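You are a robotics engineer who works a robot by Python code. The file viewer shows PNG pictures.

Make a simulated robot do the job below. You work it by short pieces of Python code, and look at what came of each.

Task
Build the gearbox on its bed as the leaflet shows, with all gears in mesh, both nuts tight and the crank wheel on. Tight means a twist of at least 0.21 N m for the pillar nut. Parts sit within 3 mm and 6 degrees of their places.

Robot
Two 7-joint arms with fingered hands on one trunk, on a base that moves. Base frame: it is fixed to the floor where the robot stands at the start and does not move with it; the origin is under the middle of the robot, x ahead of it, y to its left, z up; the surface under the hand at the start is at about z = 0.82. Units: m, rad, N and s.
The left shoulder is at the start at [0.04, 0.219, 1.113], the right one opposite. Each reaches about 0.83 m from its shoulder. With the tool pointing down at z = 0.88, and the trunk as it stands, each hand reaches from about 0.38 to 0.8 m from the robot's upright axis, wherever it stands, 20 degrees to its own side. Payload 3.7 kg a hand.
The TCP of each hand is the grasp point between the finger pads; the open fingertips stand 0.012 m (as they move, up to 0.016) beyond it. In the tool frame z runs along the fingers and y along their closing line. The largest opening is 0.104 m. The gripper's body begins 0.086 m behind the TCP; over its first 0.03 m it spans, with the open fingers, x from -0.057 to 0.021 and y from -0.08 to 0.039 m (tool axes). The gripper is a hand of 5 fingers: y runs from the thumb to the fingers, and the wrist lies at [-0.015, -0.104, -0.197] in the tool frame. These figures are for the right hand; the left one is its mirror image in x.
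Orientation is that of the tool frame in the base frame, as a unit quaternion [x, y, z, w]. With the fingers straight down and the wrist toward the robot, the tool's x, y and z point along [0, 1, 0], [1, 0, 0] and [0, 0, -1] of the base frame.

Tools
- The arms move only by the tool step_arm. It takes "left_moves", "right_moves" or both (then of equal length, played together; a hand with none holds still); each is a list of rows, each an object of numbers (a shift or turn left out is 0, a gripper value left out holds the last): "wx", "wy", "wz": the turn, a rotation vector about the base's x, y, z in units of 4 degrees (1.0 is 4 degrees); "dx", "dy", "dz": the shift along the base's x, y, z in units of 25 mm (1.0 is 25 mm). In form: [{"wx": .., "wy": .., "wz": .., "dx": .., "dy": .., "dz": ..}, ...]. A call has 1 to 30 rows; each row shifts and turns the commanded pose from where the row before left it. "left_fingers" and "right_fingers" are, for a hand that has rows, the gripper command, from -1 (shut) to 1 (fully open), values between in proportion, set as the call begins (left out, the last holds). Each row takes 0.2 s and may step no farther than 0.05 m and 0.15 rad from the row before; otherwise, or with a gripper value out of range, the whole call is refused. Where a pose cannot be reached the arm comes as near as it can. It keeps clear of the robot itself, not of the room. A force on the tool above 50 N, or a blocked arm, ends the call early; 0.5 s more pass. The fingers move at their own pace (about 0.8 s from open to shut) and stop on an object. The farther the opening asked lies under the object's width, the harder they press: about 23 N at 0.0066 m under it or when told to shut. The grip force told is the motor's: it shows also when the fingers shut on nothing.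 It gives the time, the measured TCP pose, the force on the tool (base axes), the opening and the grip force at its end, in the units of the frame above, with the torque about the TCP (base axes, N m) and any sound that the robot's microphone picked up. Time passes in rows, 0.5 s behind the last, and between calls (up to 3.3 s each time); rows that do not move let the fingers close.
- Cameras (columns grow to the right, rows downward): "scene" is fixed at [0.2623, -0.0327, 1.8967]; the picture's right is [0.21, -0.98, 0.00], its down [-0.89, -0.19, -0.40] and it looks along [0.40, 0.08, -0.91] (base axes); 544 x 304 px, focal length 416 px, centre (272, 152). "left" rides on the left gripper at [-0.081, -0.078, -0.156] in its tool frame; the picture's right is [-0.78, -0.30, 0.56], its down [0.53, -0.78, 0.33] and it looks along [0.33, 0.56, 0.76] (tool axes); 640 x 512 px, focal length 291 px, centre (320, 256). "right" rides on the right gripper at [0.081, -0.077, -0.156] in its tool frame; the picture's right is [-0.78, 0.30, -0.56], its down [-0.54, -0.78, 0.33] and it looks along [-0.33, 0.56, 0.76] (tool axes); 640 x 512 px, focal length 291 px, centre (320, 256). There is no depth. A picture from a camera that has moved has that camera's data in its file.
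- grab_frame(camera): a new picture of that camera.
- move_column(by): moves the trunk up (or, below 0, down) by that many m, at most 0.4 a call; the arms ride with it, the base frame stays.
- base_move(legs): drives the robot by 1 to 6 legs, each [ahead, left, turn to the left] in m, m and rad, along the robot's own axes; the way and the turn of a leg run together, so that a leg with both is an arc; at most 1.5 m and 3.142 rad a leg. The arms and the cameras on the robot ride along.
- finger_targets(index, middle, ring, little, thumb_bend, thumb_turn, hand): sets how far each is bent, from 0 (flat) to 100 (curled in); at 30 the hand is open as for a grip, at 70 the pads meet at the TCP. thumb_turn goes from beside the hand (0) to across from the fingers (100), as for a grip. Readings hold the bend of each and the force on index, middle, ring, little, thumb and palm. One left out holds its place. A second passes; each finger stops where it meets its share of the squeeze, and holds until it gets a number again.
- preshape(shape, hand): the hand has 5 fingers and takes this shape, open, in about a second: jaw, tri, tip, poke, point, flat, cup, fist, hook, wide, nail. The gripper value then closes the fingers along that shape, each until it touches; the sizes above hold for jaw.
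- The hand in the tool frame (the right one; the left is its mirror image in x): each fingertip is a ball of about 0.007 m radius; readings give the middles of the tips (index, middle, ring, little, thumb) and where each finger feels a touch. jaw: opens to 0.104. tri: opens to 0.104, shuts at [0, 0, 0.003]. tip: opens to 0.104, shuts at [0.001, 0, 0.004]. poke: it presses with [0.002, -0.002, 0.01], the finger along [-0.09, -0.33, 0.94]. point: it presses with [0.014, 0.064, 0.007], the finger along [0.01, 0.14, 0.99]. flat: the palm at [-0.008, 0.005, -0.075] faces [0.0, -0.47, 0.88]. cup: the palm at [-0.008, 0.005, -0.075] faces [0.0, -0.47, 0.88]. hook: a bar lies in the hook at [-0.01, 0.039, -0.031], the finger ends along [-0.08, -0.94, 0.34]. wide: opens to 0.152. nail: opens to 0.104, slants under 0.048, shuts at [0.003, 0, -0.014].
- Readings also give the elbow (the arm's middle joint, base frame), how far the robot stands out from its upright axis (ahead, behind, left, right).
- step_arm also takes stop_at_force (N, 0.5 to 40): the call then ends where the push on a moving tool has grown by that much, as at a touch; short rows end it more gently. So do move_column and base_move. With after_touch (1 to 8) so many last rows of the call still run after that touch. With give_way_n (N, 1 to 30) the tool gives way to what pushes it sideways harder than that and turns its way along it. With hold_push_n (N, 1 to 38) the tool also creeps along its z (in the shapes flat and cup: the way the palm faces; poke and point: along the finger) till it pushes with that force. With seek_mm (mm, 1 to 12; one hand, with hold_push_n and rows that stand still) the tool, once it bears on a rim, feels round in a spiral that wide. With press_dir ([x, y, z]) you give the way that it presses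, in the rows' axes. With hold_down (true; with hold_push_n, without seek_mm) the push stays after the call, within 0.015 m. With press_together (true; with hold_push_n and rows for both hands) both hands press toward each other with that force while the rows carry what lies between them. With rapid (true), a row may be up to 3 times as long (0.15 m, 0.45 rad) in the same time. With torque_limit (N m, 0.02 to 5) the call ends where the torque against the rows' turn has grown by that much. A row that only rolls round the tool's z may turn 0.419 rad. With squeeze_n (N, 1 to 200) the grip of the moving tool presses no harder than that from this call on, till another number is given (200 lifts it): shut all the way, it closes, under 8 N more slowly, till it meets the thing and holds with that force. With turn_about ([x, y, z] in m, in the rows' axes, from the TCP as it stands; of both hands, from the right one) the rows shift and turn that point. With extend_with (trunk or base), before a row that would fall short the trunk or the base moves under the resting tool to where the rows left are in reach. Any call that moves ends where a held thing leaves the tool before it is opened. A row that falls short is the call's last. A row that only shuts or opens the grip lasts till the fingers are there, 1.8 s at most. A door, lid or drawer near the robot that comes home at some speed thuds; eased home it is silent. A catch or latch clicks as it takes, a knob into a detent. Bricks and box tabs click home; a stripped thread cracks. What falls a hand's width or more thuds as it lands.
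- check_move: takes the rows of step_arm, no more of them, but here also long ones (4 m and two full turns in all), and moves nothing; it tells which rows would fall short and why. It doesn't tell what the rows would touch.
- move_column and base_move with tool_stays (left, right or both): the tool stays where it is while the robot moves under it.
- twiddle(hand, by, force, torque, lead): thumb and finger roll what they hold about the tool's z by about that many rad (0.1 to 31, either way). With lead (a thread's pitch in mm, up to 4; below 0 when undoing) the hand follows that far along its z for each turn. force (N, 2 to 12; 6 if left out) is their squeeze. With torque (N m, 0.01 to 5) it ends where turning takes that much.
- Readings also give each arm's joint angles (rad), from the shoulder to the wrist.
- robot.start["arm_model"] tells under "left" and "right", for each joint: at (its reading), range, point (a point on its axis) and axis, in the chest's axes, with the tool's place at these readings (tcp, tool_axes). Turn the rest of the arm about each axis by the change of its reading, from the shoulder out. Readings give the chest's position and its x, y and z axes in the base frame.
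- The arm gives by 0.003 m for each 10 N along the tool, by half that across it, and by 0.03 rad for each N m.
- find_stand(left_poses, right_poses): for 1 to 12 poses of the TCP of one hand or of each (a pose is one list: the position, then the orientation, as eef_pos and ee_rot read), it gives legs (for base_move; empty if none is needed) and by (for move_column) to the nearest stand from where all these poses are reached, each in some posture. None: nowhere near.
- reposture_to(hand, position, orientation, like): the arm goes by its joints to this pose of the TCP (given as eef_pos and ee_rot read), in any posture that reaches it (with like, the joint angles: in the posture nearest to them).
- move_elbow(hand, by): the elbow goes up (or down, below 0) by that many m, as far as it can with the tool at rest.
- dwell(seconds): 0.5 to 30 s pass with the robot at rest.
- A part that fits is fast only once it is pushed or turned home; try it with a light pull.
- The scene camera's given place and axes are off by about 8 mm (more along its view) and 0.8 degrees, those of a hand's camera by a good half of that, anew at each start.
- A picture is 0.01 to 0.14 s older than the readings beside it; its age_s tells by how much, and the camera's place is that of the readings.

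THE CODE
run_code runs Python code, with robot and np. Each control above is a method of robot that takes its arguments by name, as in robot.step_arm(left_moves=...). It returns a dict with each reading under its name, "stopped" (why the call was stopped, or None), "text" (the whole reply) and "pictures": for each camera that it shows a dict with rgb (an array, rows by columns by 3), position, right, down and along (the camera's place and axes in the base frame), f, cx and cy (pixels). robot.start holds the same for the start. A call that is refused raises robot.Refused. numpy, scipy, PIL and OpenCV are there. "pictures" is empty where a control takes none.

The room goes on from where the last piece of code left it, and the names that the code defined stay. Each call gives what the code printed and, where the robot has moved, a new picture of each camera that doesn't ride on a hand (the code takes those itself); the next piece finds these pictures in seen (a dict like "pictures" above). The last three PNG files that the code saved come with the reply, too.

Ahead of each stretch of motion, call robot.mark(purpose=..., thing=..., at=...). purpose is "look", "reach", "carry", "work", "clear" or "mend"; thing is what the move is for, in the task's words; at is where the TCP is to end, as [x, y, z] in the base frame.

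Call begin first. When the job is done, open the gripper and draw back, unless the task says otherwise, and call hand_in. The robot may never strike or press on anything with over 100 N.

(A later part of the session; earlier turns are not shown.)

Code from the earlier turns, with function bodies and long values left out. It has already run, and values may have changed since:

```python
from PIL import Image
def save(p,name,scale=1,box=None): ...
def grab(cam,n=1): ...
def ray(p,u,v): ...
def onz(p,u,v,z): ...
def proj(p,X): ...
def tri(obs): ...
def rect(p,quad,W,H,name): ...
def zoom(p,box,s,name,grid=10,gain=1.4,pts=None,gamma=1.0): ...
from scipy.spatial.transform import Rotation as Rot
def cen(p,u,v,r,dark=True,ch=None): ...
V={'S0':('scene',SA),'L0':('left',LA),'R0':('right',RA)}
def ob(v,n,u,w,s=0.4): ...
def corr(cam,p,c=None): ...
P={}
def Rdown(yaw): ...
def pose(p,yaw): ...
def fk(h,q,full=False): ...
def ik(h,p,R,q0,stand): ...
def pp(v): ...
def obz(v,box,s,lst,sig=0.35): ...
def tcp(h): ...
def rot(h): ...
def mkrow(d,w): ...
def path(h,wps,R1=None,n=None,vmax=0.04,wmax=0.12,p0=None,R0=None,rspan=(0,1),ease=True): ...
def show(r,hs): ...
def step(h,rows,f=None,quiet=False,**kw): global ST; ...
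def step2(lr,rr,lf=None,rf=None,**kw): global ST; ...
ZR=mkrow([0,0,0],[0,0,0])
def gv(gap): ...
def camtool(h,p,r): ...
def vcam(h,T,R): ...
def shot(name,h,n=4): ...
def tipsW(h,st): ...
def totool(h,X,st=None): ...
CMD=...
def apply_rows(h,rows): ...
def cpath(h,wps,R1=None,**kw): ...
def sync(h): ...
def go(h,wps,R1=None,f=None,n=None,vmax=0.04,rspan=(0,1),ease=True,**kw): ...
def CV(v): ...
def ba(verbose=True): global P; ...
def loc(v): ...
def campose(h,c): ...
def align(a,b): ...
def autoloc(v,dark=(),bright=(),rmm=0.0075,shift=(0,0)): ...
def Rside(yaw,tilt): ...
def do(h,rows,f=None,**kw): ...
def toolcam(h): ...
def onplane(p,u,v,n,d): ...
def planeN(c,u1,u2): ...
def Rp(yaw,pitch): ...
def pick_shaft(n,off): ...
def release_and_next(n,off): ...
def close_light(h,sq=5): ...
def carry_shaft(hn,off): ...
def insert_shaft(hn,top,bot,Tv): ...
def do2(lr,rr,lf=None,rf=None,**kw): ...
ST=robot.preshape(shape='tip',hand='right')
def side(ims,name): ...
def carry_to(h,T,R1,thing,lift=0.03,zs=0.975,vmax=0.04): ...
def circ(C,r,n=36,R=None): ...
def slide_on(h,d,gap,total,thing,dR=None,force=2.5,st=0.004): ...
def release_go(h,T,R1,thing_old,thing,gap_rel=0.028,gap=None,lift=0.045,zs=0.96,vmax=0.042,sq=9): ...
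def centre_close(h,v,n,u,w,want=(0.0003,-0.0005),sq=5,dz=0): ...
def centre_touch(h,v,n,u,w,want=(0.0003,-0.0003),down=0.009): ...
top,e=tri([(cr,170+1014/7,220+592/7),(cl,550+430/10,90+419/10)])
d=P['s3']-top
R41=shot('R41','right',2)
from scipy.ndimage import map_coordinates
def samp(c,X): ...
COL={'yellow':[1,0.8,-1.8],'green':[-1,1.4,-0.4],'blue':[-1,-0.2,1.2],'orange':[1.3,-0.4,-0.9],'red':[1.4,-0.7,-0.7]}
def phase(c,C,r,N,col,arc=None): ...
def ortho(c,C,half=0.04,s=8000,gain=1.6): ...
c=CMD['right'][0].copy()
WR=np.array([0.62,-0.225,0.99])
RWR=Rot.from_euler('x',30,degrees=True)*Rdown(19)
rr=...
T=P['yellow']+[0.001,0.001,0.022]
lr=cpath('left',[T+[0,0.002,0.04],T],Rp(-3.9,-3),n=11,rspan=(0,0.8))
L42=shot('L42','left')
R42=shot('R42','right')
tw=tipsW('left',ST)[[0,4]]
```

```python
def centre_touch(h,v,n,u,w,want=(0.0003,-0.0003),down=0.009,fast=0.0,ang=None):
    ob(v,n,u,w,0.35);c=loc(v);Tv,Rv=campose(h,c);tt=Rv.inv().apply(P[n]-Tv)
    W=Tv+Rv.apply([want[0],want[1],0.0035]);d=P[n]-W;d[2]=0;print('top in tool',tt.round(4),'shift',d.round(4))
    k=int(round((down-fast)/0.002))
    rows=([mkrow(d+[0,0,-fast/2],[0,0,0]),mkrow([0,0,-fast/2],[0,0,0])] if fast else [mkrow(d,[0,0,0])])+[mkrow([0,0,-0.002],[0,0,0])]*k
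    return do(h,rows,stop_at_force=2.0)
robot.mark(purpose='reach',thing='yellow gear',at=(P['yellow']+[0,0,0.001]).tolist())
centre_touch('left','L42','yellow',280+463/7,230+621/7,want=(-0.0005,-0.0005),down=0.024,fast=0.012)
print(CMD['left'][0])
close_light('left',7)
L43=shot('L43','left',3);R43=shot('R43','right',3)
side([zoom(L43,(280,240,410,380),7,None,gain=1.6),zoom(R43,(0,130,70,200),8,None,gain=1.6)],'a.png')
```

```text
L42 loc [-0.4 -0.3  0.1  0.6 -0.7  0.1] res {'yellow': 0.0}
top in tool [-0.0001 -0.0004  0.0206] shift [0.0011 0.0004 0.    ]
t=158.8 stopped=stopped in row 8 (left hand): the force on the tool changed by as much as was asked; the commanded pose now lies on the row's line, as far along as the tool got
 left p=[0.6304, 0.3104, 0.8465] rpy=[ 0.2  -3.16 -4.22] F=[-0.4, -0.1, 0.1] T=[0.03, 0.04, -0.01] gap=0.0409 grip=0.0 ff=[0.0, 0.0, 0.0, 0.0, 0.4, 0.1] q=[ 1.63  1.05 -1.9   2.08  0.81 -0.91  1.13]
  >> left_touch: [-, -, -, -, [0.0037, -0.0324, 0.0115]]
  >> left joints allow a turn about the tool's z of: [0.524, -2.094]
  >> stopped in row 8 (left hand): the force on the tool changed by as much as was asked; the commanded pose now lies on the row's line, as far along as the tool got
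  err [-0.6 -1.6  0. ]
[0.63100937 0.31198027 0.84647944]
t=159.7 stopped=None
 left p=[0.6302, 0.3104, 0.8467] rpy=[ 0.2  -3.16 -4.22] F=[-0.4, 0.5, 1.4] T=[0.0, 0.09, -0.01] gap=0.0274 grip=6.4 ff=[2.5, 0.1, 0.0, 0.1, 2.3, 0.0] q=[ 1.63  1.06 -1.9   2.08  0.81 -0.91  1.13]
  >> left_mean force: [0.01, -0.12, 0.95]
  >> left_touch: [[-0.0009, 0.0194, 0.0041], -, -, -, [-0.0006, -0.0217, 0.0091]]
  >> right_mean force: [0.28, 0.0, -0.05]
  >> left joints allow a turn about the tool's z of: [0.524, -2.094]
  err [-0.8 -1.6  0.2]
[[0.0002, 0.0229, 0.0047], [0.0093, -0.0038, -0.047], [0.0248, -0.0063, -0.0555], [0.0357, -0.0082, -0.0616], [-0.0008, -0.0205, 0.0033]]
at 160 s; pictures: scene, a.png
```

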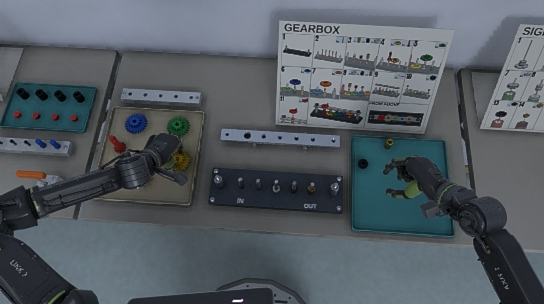

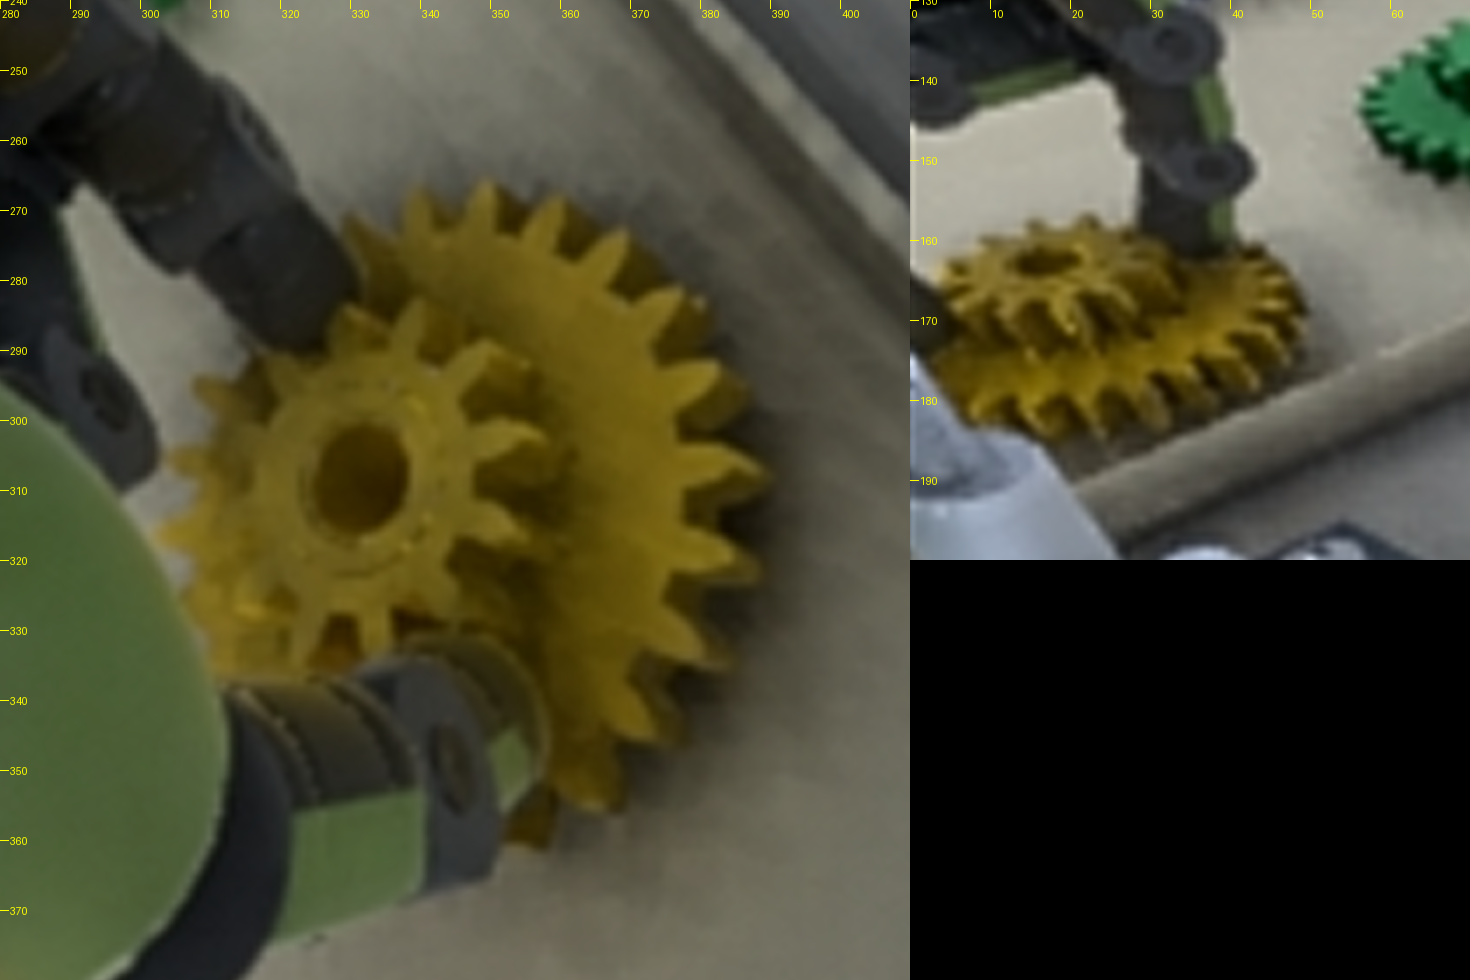

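```python
robot.mark(purpose='carry',thing='yellow gear',at=(CMD['left'][0]+[0,0,0.012]).tolist())
do('left',[ZR,ZR,mkrow([0,0,0.002],[0,0,0]),mkrow([0,0,0.004],[0,0,0]),mkrow([0,0,0.006],[0,0,0])]);print(ST['left_fingertips'])
L44=shot('L44','left',2);R44=shot('R44','right',2)
side([zoom(L44,(280,240,410,380),7,None,gain=1.6),zoom(R44,(0,120,70,200),8,None,gain=1.6)],'a.png')
```

```text
t=161.4 stopped=None
 left p=[0.6295, 0.309, 0.8579] rpy=[ 0.2  -3.16 -4.22] F=[-0.7, -0.5, -0.3] T=[0.0, -0.01, 0.03] gap=0.0264 grip=6.8 ff=[8.1, 0.1, 0.0, 0.1, 7.8, 0.1] q=[ 1.65  1.06 -1.89  2.09  0.84 -0.93  1.11]
  >> left_touch: [[-0.0006, 0.0168, 0.0037], -, -, -, [-0.0003, -0.0168, 0.0045]]
  >> left joints allow a turn about the tool's z of: [3.665, -2.094]
  err [-1.5 -3.  -0.6]
[[-0.0005, 0.021, 0.0037], [0.0079, -0.0023, -0.0594], [0.0249, -0.006, -0.065], [0.0374, -0.0064, -0.07], [-0.0001, -0.0207, 0.0035]]
at 161 s; pictures: scene, a.png
```

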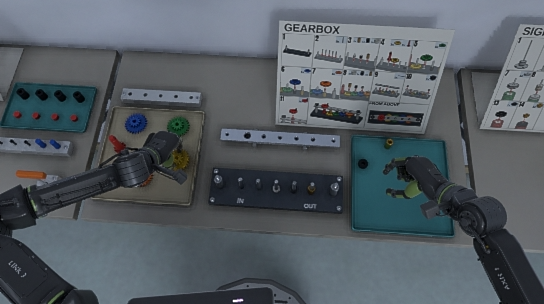

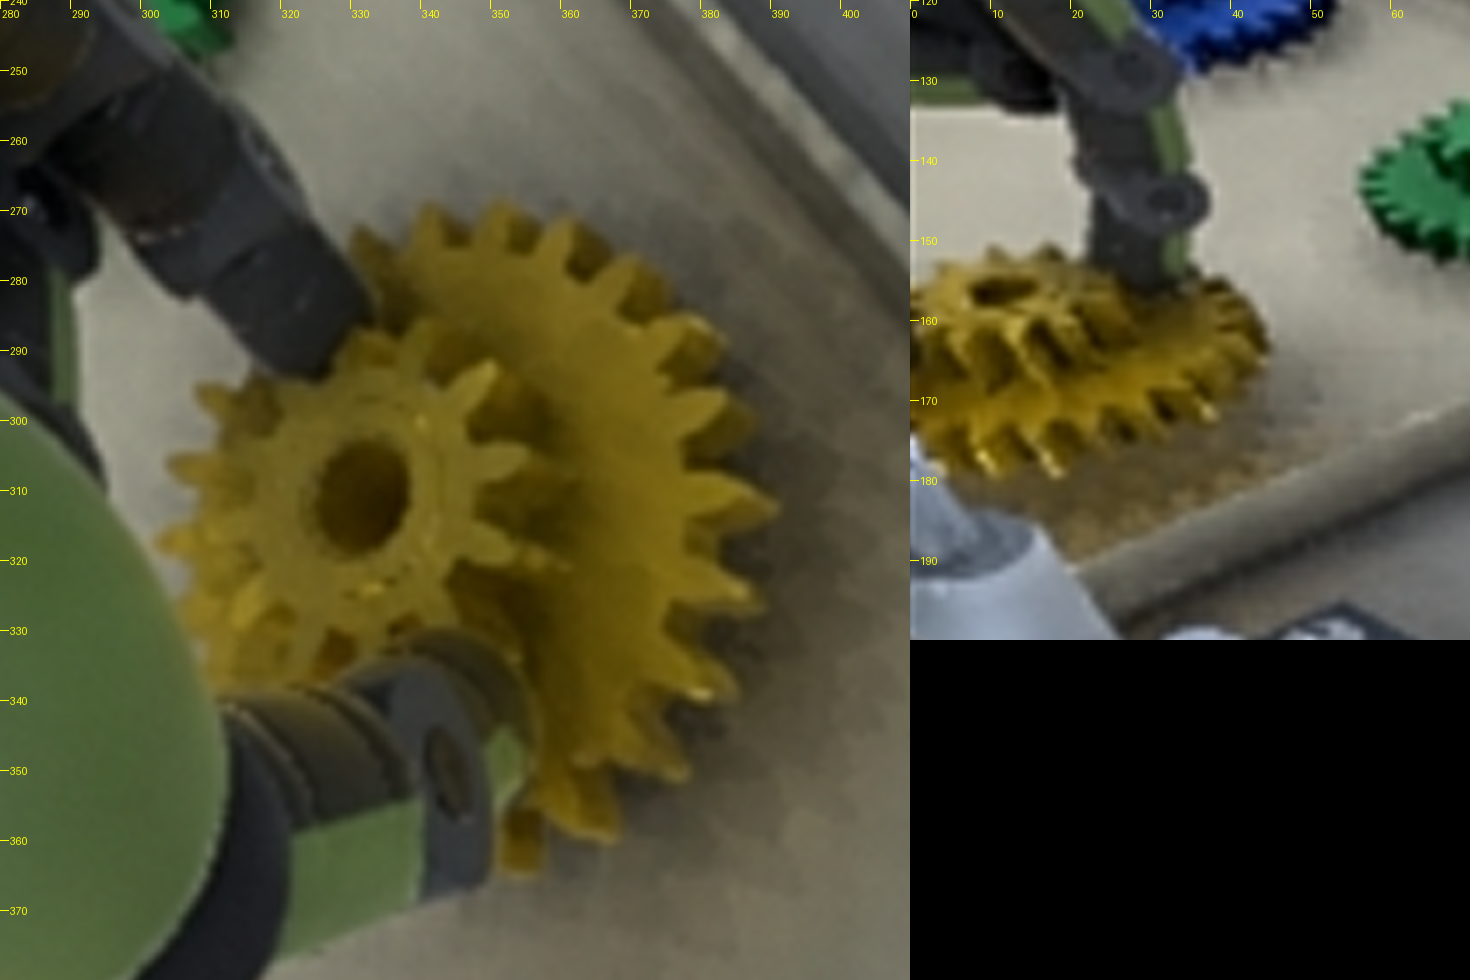

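```python
def carry2(h,T,R1,thing,zs,vmax=0.035,first=False):
    c=CMD[h][0].copy();T=np.array(T);d=T-c;d[2]=0;u=d/np.linalg.norm(d)
    pre=[mkrow([0,0,z],[0,0,0]) for z in ([0.002,0.004,0.007] if first else [])];c0=c+[0,0,0.013 if first else 0]
    w2=c+u*0.02;w2[2]=zs-0.025;w3=c+d*0.55;w3[2]=zs;w4=T-u*0.02;w4[2]=min(zs-0.005,T[2]+0.022)
    rows=pre+path(h,[c0+[0,0,0.03],w2,w3,w4,T],R1,p0=c0,R0=CMD[h][1],vmax=vmax,rspan=(0.2,0.9))
    robot.mark(purpose='carry',thing=thing,at=T.tolist())
    do(h,rows);print(ST[h+'_fingertips'][0],ST[h+'_fingertips'][4])
carry2('left',P['s2']+[0.0012,0.002,0.030],Rp(7,-3),'yellow gear',0.965)
L45=shot('L45','left',3);R45=shot('R45','right',3)
zoom(L45,(280,220,500,380),6.5,'a.png',gain=1.6,pts=pp('L45'))
zoom(R45,(0,150,180,290),8,'b.png',gain=1.6,pts=pp('R45'))
```

```text
t=165.1 stopped=None
 left p=[0.5948, 0.0733, 0.9287] rpy=[ 0.15 -3.09  6.64] F=[-0.5, 0.0, 0.2] T=[-0.02, 0.03, -0.04] gap=0.0264 grip=7.1 ff=[8.1, 0.0, 0.1, 0.1, 7.7, 0.1] q=[ 1.81  0.28 -1.75  2.09  1.03 -1.53  1.85]
  >> left_touch: [[0.0002, 0.017, 0.0036], -, -, -, [0.0, -0.0159, 0.0024]]
  >> left joints allow a turn about the tool's z of: [4.363, -1.92]
  err [-0.3 -3.9 -2. ]
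[-0.0005, 0.021, 0.0037] [-0.0001, -0.0207, 0.0035]
at 165 s; pictures: scene, a.png, b.png
```

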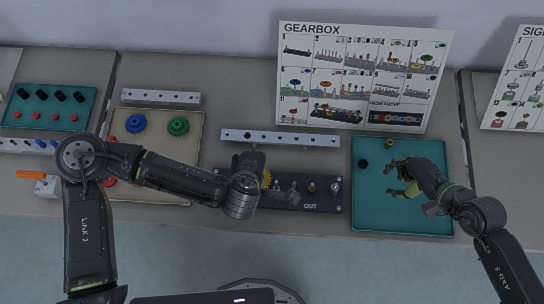

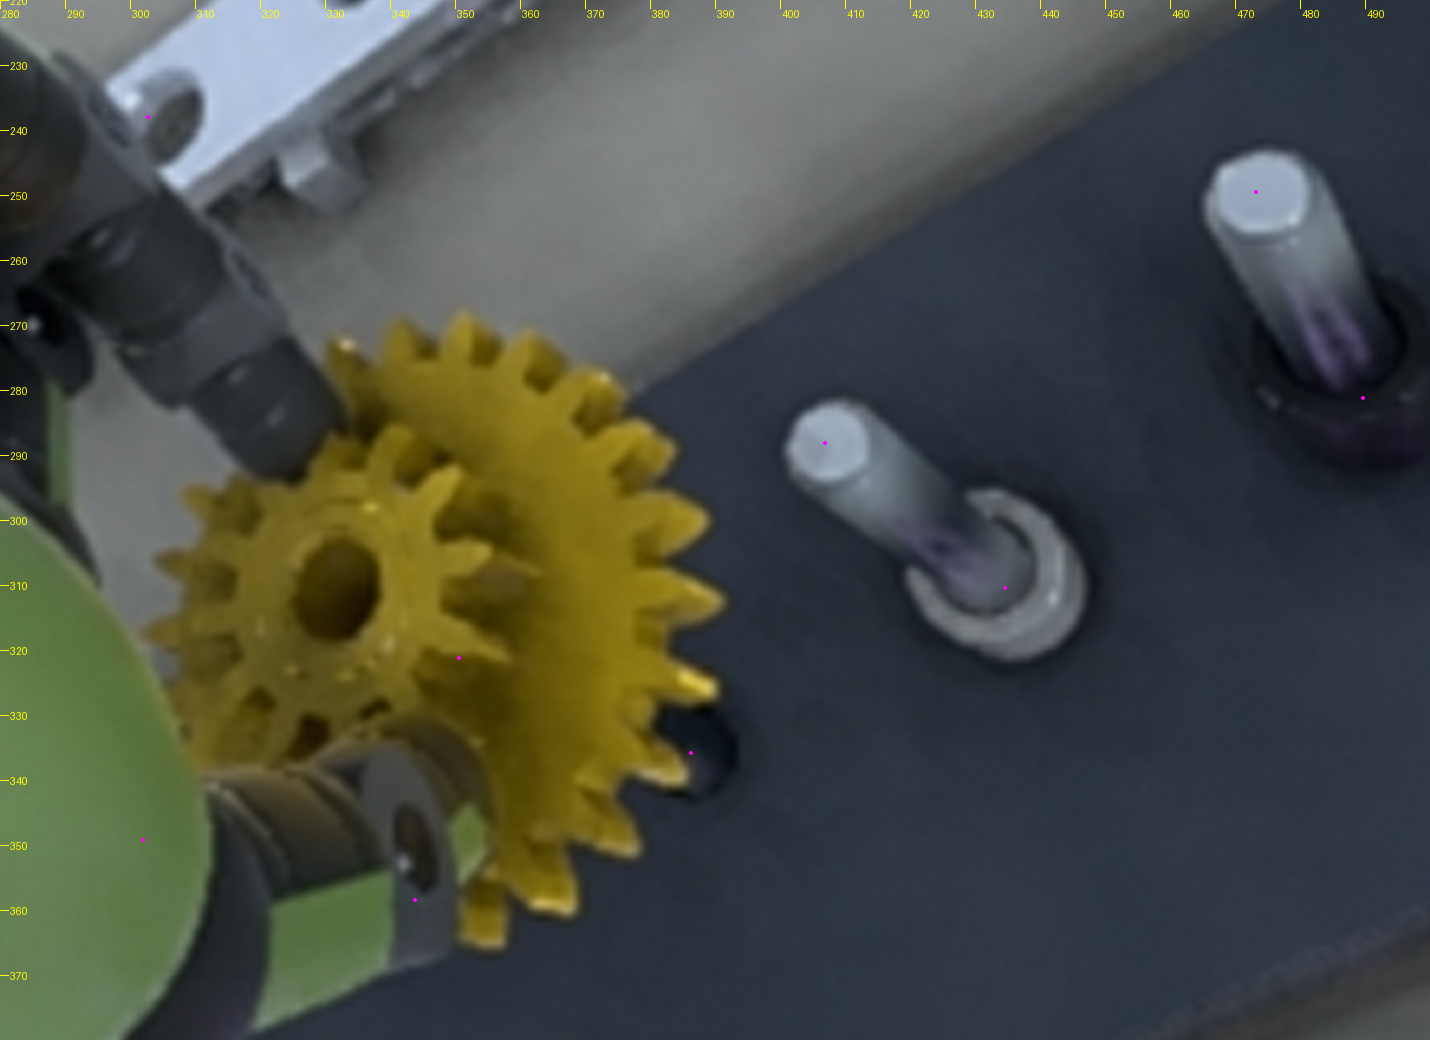

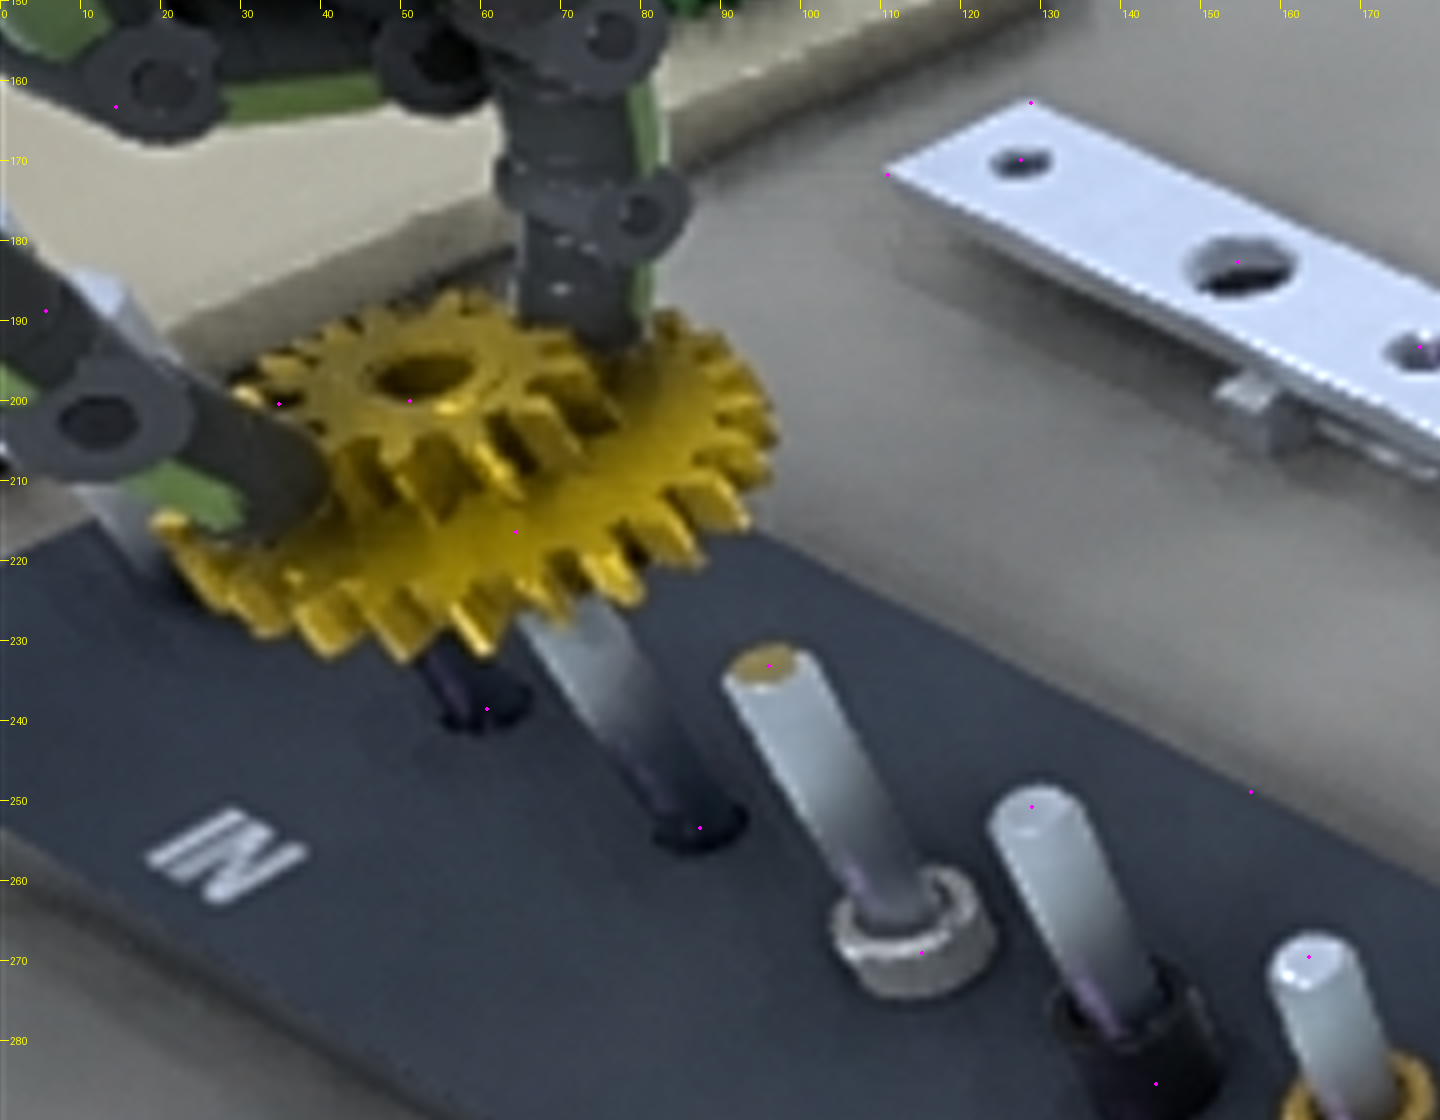

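```python
obz('L45',(280,220),6.5,[('s3',829,443),('s4',1262,193),('h2',696,751)],0.35)
cl=loc('L45');Tv,Rv=campose('left',cl)
def locR(v,lst):
    obz(v,(0,150),8,lst,0.35)
    p=V[v][1]
    ob(v,'bs4',*cen(p,204.5,363.8,8,dark=False),0.3);ob(v,'bs3',*cen(p,250.5,306,7,dark=False),0.3)
    return loc(v)
cr=locR('R45',[('s3',763,664),('s4',1035,809),('s5',1311,957),('h2',700,826),('b0',1021,162)])
top,e=tri([(cl,280+337/6.5,220+590/6.5),(cr,424/8,150+376/8)]);print(top,e,P['s2'],Tv,CMD['left'][0],Rv.inv().apply(top-Tv))
top2=onz(cl,280+337/6.5,220+590/6.5,Tv[2]-0.002);print(top2)
def gearpts(top,php,phw):
    a=np.radians(php+30*np.arange(12));b=np.radians(phw+15*np.arange(24))
    return np.r_[top+np.c_[0.0175*np.cos(a),0.0175*np.sin(a),0*a-0.001],top+np.c_[0.0325*np.cos(b),0.0325*np.sin(b),0*b-0.011],top+np.c_[0.0325*np.cos(b),0.0325*np.sin(b),0*b-0.019],circ(top,0.0055,16)]
php=phase(cl,top,[0.0148,0.0158],12,'yellow')[0];phw=phase(cl,top-[0,0,0.011],[0.030,0.031],24,'yellow',arc=(-90,80))[0];print(php,phw)
pts=gearpts(top,php,phw)
side([zoom(L45,(295,260,400,375),7,None,gain=1.6,pts=proj(cl,pts)),zoom(R45,(10,175,105,245),8,None,gain=1.8,pts=proj(cr,pts))],'a.png')
```

```text
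L45 loc [-0.4 -0.2 -0.1 -1.1 -0.9 -0.4] res {'s3': 0.1, 's4': 0.1, 'h2': 0.2}
R45 loc [-0.6  0.1  0.4  0.4  0.5  0.4] res {'s3': 0.8, 's4': 0.4, 's5': 0.1, 'h2': 0.3, 'b0': 0.3, 'bs4': 0.1, 'bs3': 0.2}
[0.59418115 0.07360255 0.92771883] [array([0.1, 0.1]), array([ 0.1, -0.1])] [0.59394484 0.07524465 0.90074491] [0.59317682 0.07481012 0.92917449] [0.59514484 0.07724465 0.93074491] [-0.00132212  0.00078299  0.00149157]
[0.59455996 0.07395452 0.92717449]
20.992142123795276 13.69238483427215
at 165 s; pictures: a.png
```

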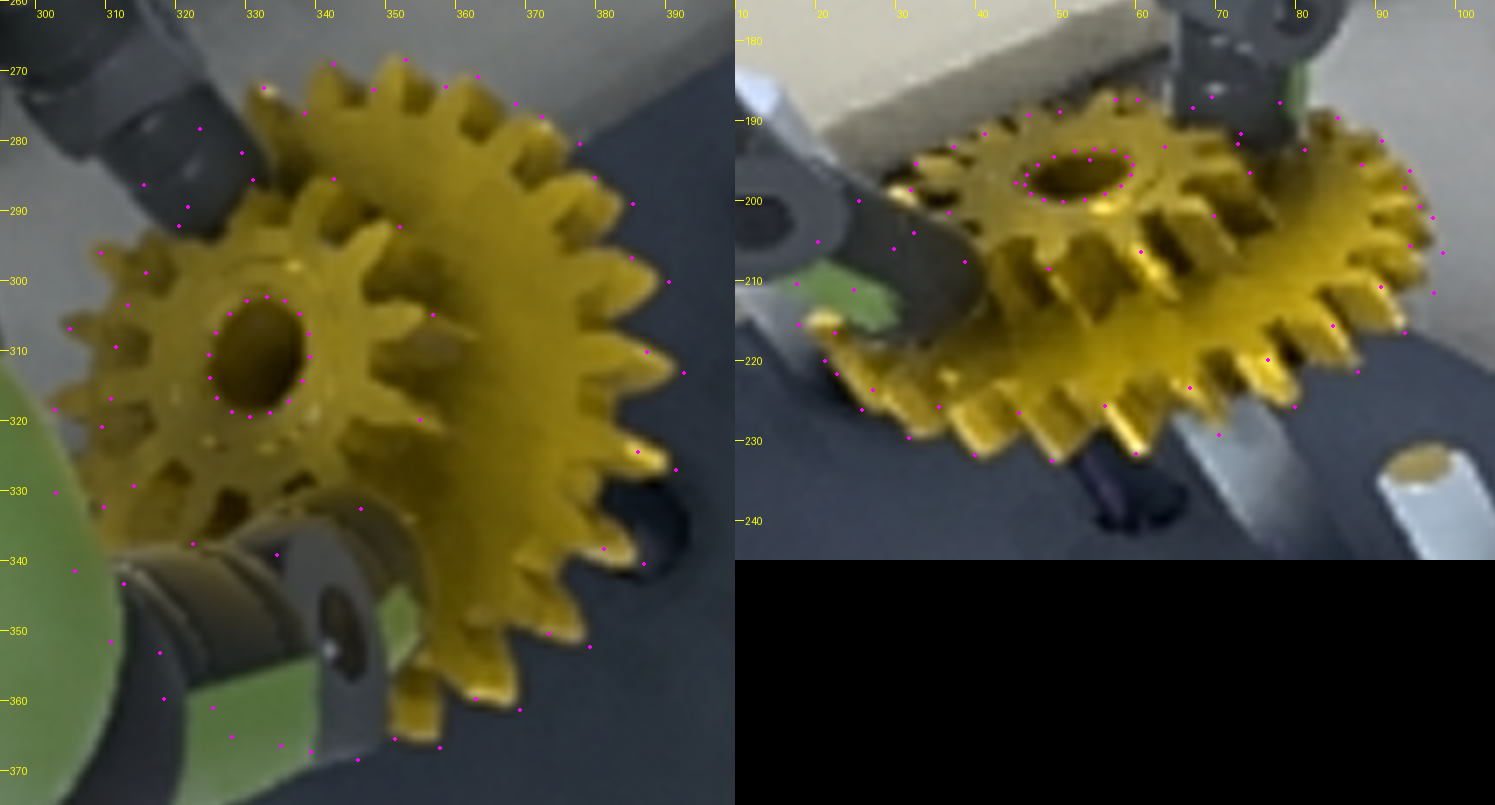

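```python
d=P['s2']-(top+top2)/2
s=slide_on('left',d,0.0065,CMD['left'][0][2]-0.876,'yellow gear',force=2.5)
L46=shot('L46','left',2);R46=shot('R46','right',2)
side([zoom(L46,(280,240,440,380),5,None,gain=1.6),zoom(R46,(10,170,150,290),6,None,gain=1.8)],'a.png')
```

```text
t=168.5 stopped=None
 left p=[0.5936, 0.0775, 0.8762] rpy=[-0.01 -3.08  6.57] F=[-1.0, -0.3, 1.4] T=[-0.02, 0.02, -0.01] gap=0.0262 grip=7.1 ff=[8.0, 0.0, 0.0, 0.1, 9.8, 0.0] q=[ 1.7   0.27 -1.84  2.09  0.88 -1.5   1.91]
  >> left_touch: [[-0.0003, 0.0169, 0.0035], -, -, -, [-0.0015, -0.0179, 0.0052]]
  >> left joints allow a turn about the tool's z of: [1.222, -1.396]
  err [-1.1 -1.2  0.2]
went 0.0547 of 0.05474490522169717
at 168 s; pictures: scene, a.png
```

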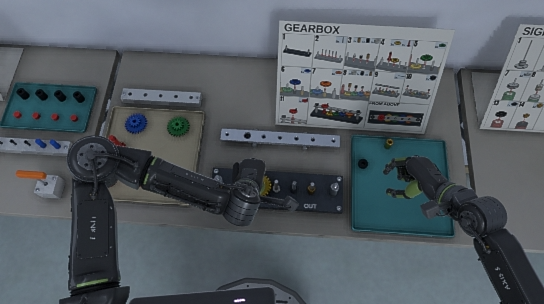

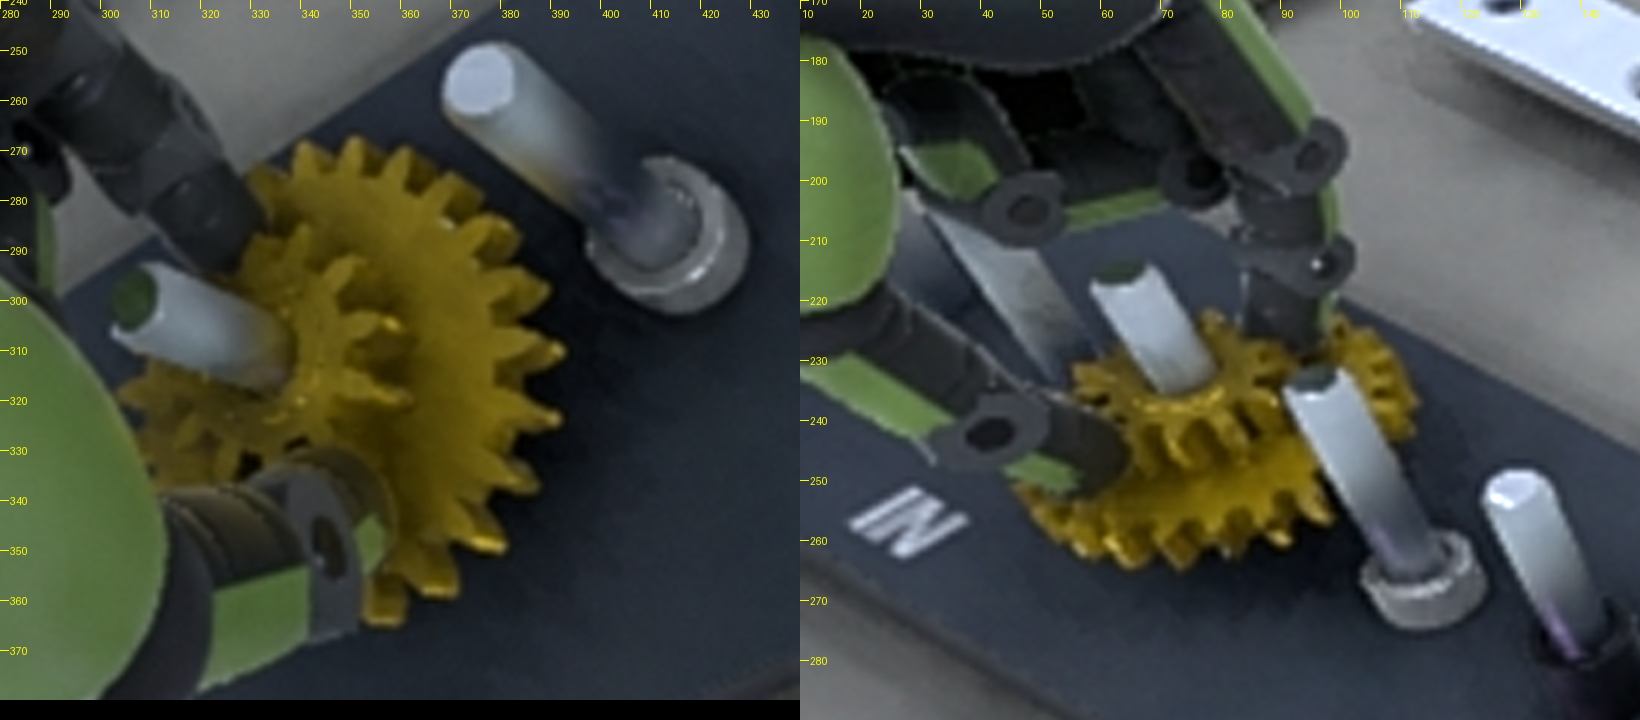

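```python
release_go('left',P['red']+[0.0015,0.001,0.022],Rp(7,-3),'yellow gear','red pinion',gap_rel=0.042,lift=0.05,zs=0.965)
L47=shot('L47','left',3);R47=shot('R47','right',3)
zoom(L47,(290,250,440,380),9,'a.png',gain=1.8,pts=pp('L47'))
zoom(R47,(10,170,190,310),7,'b.png',gain=1.8)
```

```text
t=174.5 stopped=None
 left p=[0.6382, 0.4823, 0.9197] rpy=[-0.01 -3.08  6.57] F=[0.2, 0.3, 1.1] T=[0.02, 0.01, 0.0] gap=0.0413 grip=0.0 ff=[0.1, 0.0, 0.1, 0.1, 0.1, 0.1] q=[ 1.74  1.33 -1.78  1.83  1.21 -0.92  0.63]
  >> left joints allow a turn about the tool's z of: [2.967, -2.793]
  err [-1.1 -0.3 -0. ]
at 174 s; pictures: scene, a.png, b.png
```

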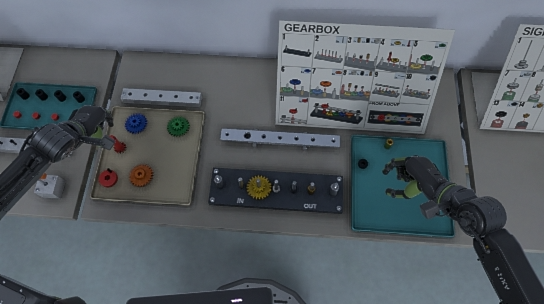

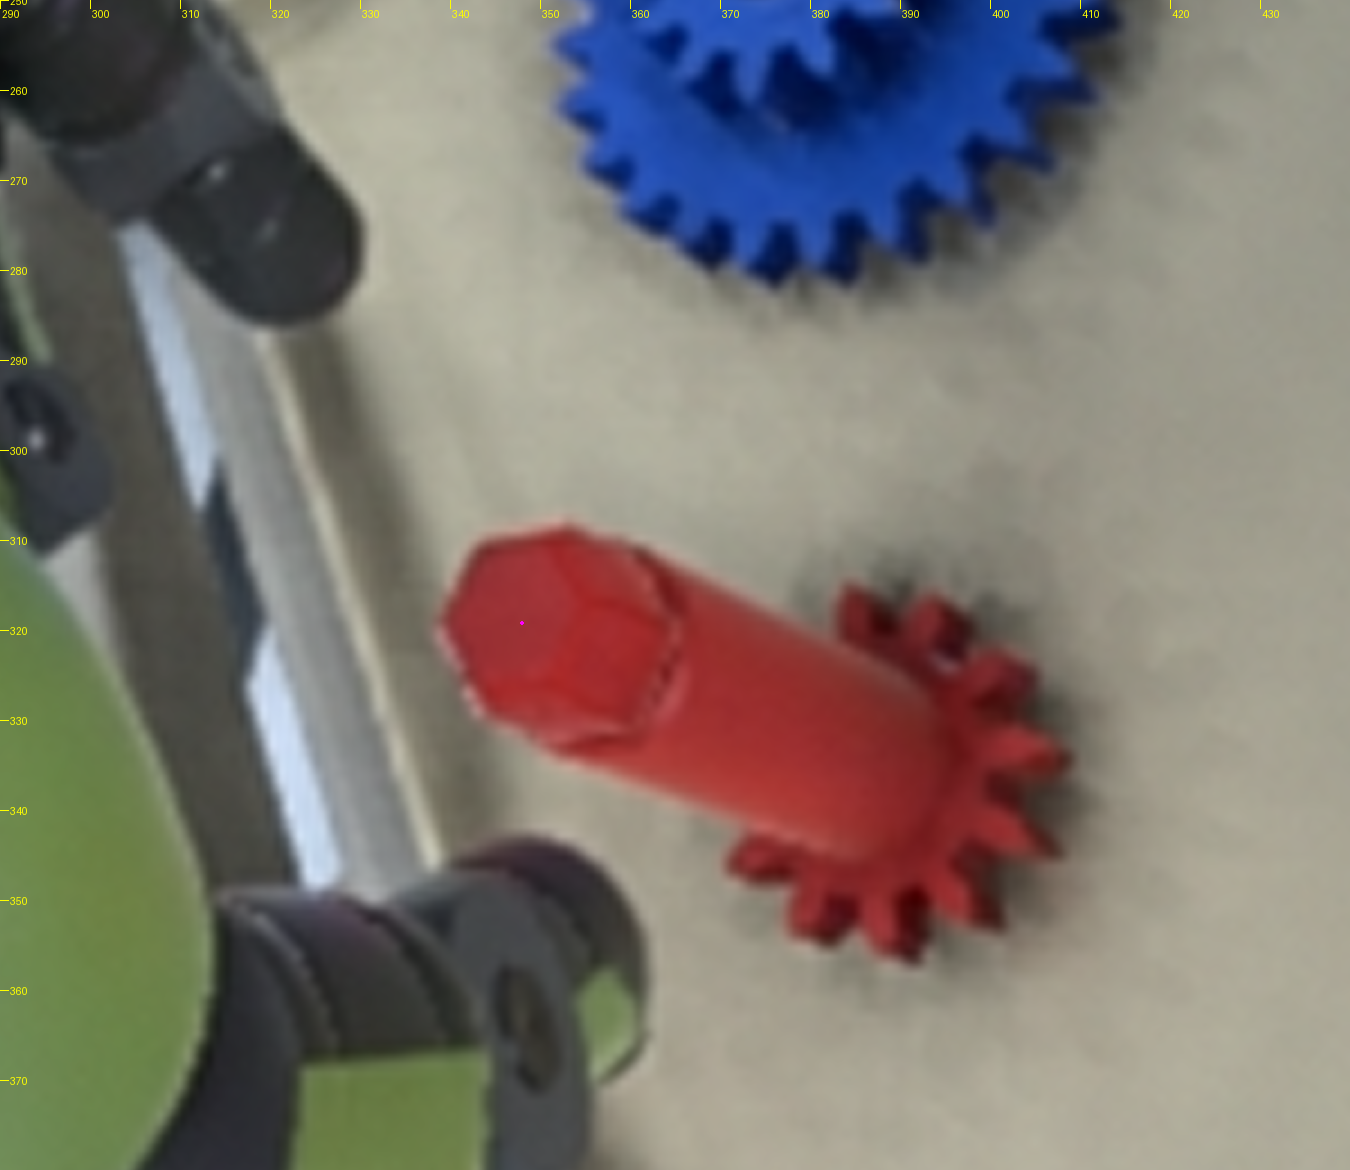

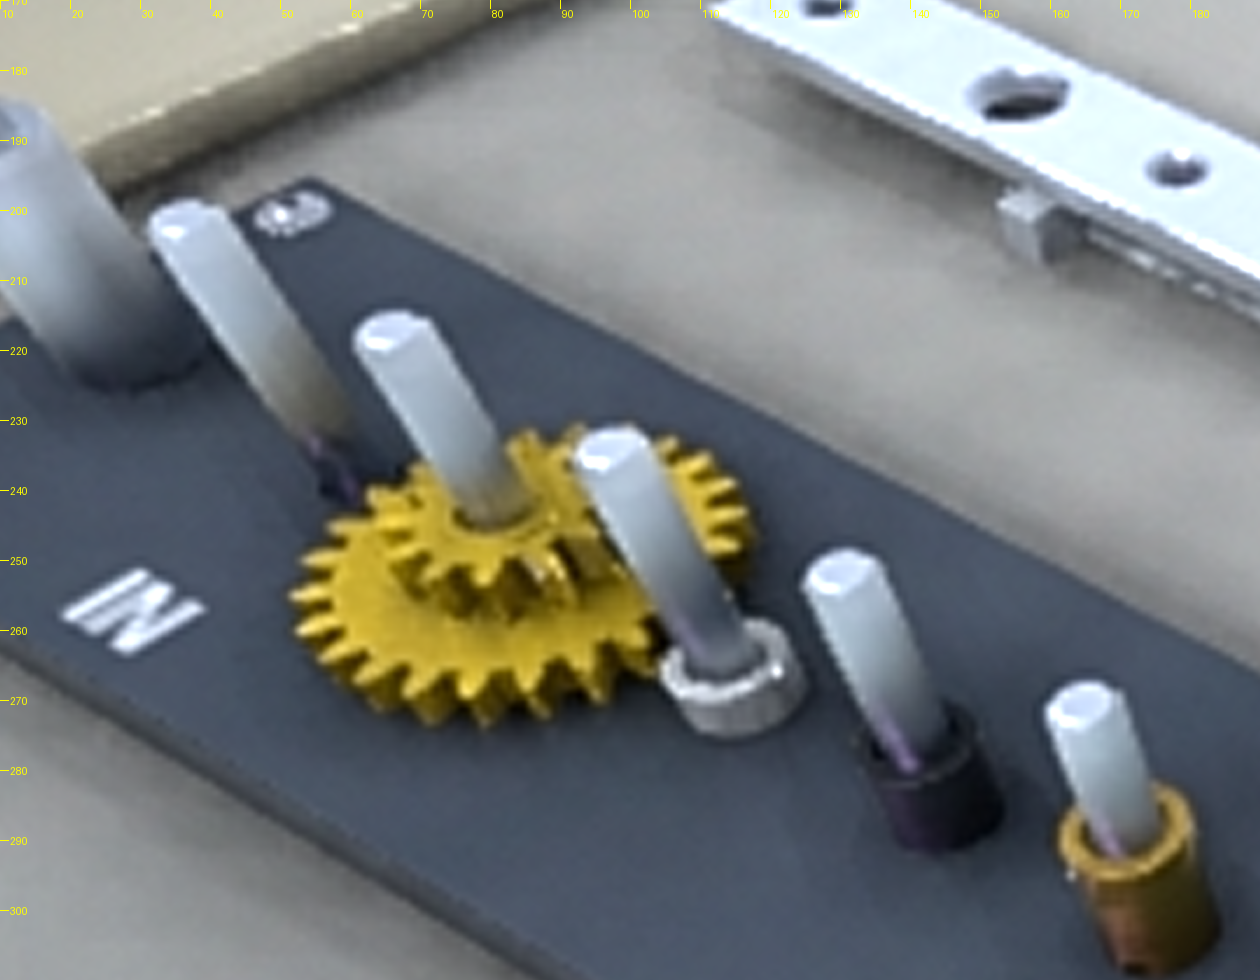

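```python
obz('L47',(290,250),9,[('red',508,620)],0.4)
c=CV('L47');u=proj(c,P['blue']);ob('L47','blue',*cen(L47,u[0],u[1],9),0.5)
c=loc('L47');Tv,Rv=campose('left',c);print(Tv,CMD['left'][0])
zf=0.8246
for dz in [0.007,0.009]: print('red pinion',phase(c,[*P['red'][:2],zf+dz],[0.0148,0.0158],12,'red',arc=(-130,100)))
side([ortho(c,P['red'],0.02,16000,2.0),ortho(c,[*P['red'][:2],zf+0.009],0.02,16000,2.0)],'a.png')
cr=locR('R47',[('s3',763,664),('s4',1035,809),('s5',1311,957)])
YT=np.array([*P['s2'][:2],0.8412+0.020])
print('yellow wheel',phase(cr,YT-[0,0,0.011],[0.0295,0.0305],24,'yellow',arc=(180,80)),'pinion',phase(cr,YT-[0,0,0.001],[0.0148,0.0158],12,'yellow',arc=(-130,70)))
S47=grab('scene',6);V['S47']=('scene',S47);cs=CV('S47');print(phase(cs,YT-[0,0,0.011],[0.0295,0.0305],24,'yellow'))
side([ortho(cr,YT-[0,0,0.011]),ortho(cs,YT-[0,0,0.011])],'b.png')
```

```text
L47 loc [ 0.8  0.1 -0.1  0.1 -0.5 -1.8] res {'red': 0.4, 'blue': 0.8}
[0.63663851 0.48107904 0.9203575 ] [0.63927427 0.4825671  0.91973682]
red pinion (np.float64(18.872306089188925), np.float64(9.236769817242998))
red pinion (np.float64(19.040079357846466), np.float64(8.987746131041472))
R47 loc [-0.6  0.2  2.4 -0.3  2.3 -0.3] res {'s3': 0.6, 's4': 0.2, 's5': 0.4, 'bs4': 0.3, 'bs3': 0.5}
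yellow wheel (np.float64(1.8004112646966561), np.float64(9.425066779770551)) pinion (np.float64(26.470314107131866), np.float64(11.10591467609383))
(np.float64(14.464856708079262), np.float64(0.6139945624470257))
at 174 s; pictures: a.png, b.png
```

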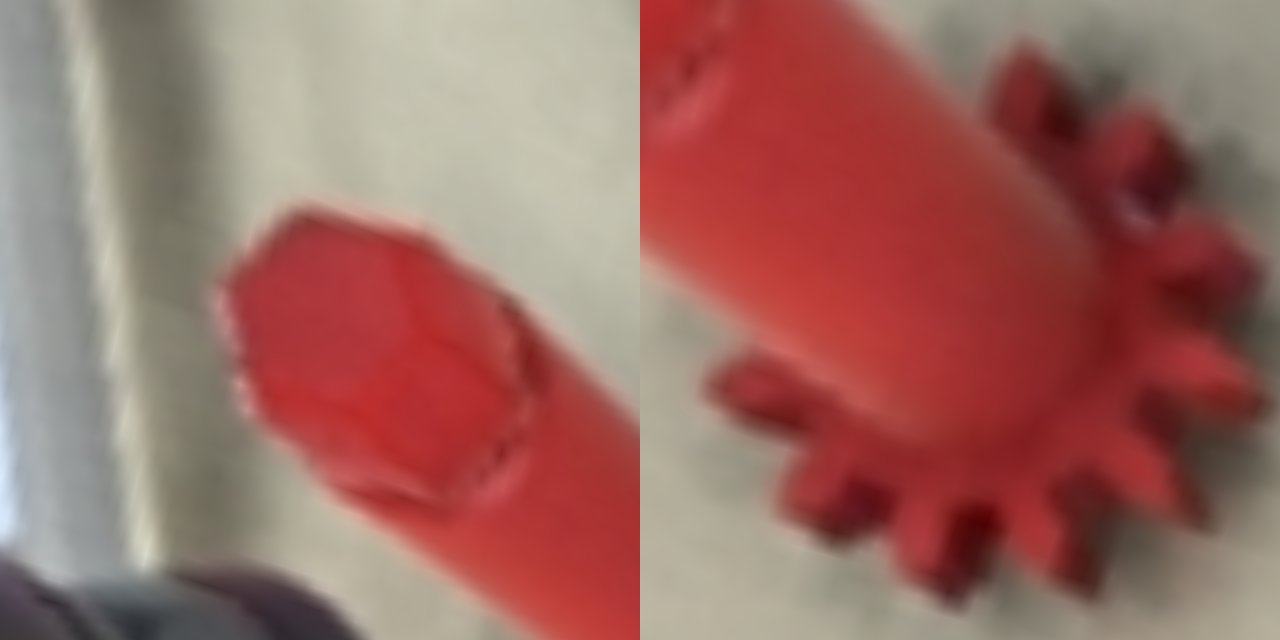

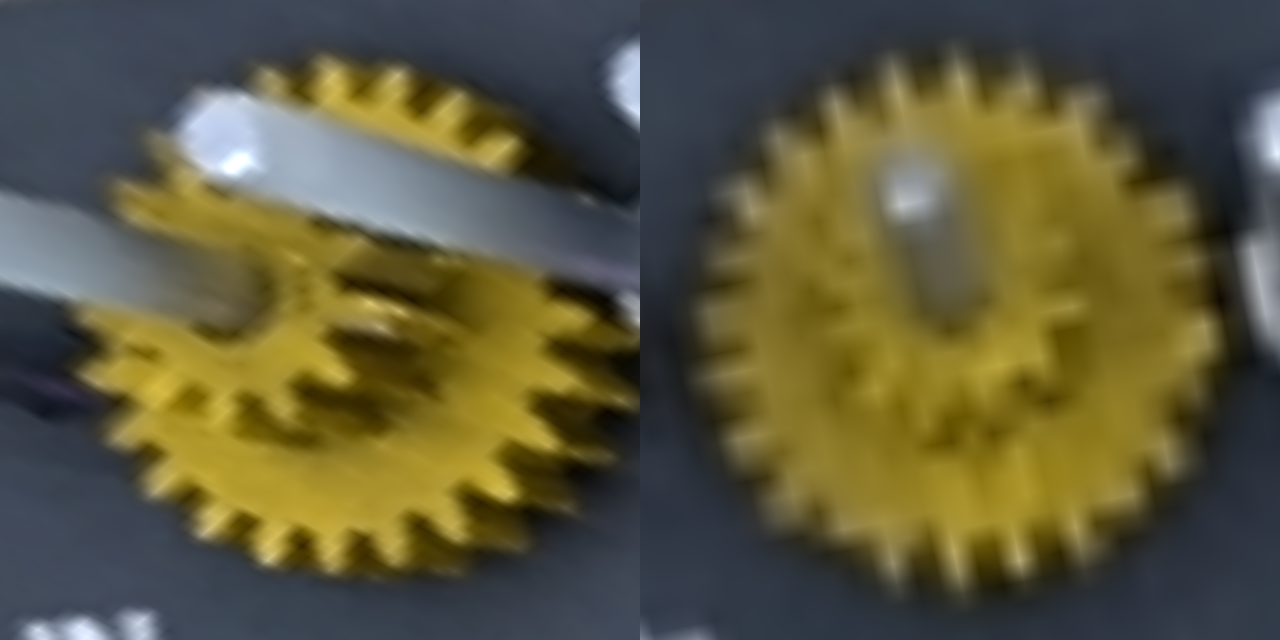

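```python
off=CMD['left'][0]-Tv
T=P['red']+[off[0]-0.0003,off[1]+0.0003,-0.019]
robot.mark(purpose='reach',thing='red pinion',at=T.tolist())
go('left',[[T[0],T[1],T[2]+0.02],T],None,f=gv(0.028),n=4)
L48=shot('L48','left',2)
ok=close_light('left',6)
L49=shot('L49','left',2)
side([zoom(L48,(285,260,400,370),6,None,gain=1.8,pts=pp('L48')),zoom(L49,(285,260,400,370),6,None,gain=1.8)],'a.png')
```

```text
t=175.7 stopped=None
 left p=[0.6375, 0.4829, 0.8779] rpy=[ 0.13 -3.26  6.73] F=[-0.1, -0.5, 0.5] T=[0.01, 0.0, -0.03] gap=0.0268 grip=0.0 ff=[0.1, 0.1, 0.1, 0.0, 0.0, 0.0] q=[ 1.75  1.32 -1.92  1.82  1.14 -0.8   0.7 ]
  >> left joints allow a turn about the tool's z of: [2.967, -2.793]
  err [-2.6 -0.5 -0.8]
t=177.0 stopped=None
 left p=[0.6373, 0.483, 0.8781] rpy=[ 0.13 -3.26  6.73] F=[0.8, -0.6, -0.5] T=[-0.02, -0.06, -0.02] gap=0.0133 grip=6.1 ff=[5.2, 0.0, 0.0, 0.1, 5.2, 0.0] q=[ 1.75  1.32 -1.92  1.82  1.14 -0.8   0.69]
  >> left_mean force: [-0.07, 0.05, 0.15]
  >> left_touch: [[0.0001, 0.0075, 0.0043], -, -, -, [0.0003, -0.01, 0.0027]]
  >> right_mean force: [0.03, 0.02, 0.1]
  >> left joints allow a turn about the tool's z of: [2.967, -2.793]
  err [-2.8 -0.4 -0.6]
[[-0.0015, 0.0137, 0.0041], [0.0079, -0.0032, -0.052], [0.0252, -0.0072, -0.059], [0.0361, -0.0063, -0.0659], [-0.0001, -0.0149, 0.0028]]
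at 177 s; pictures: scene, a.png
```

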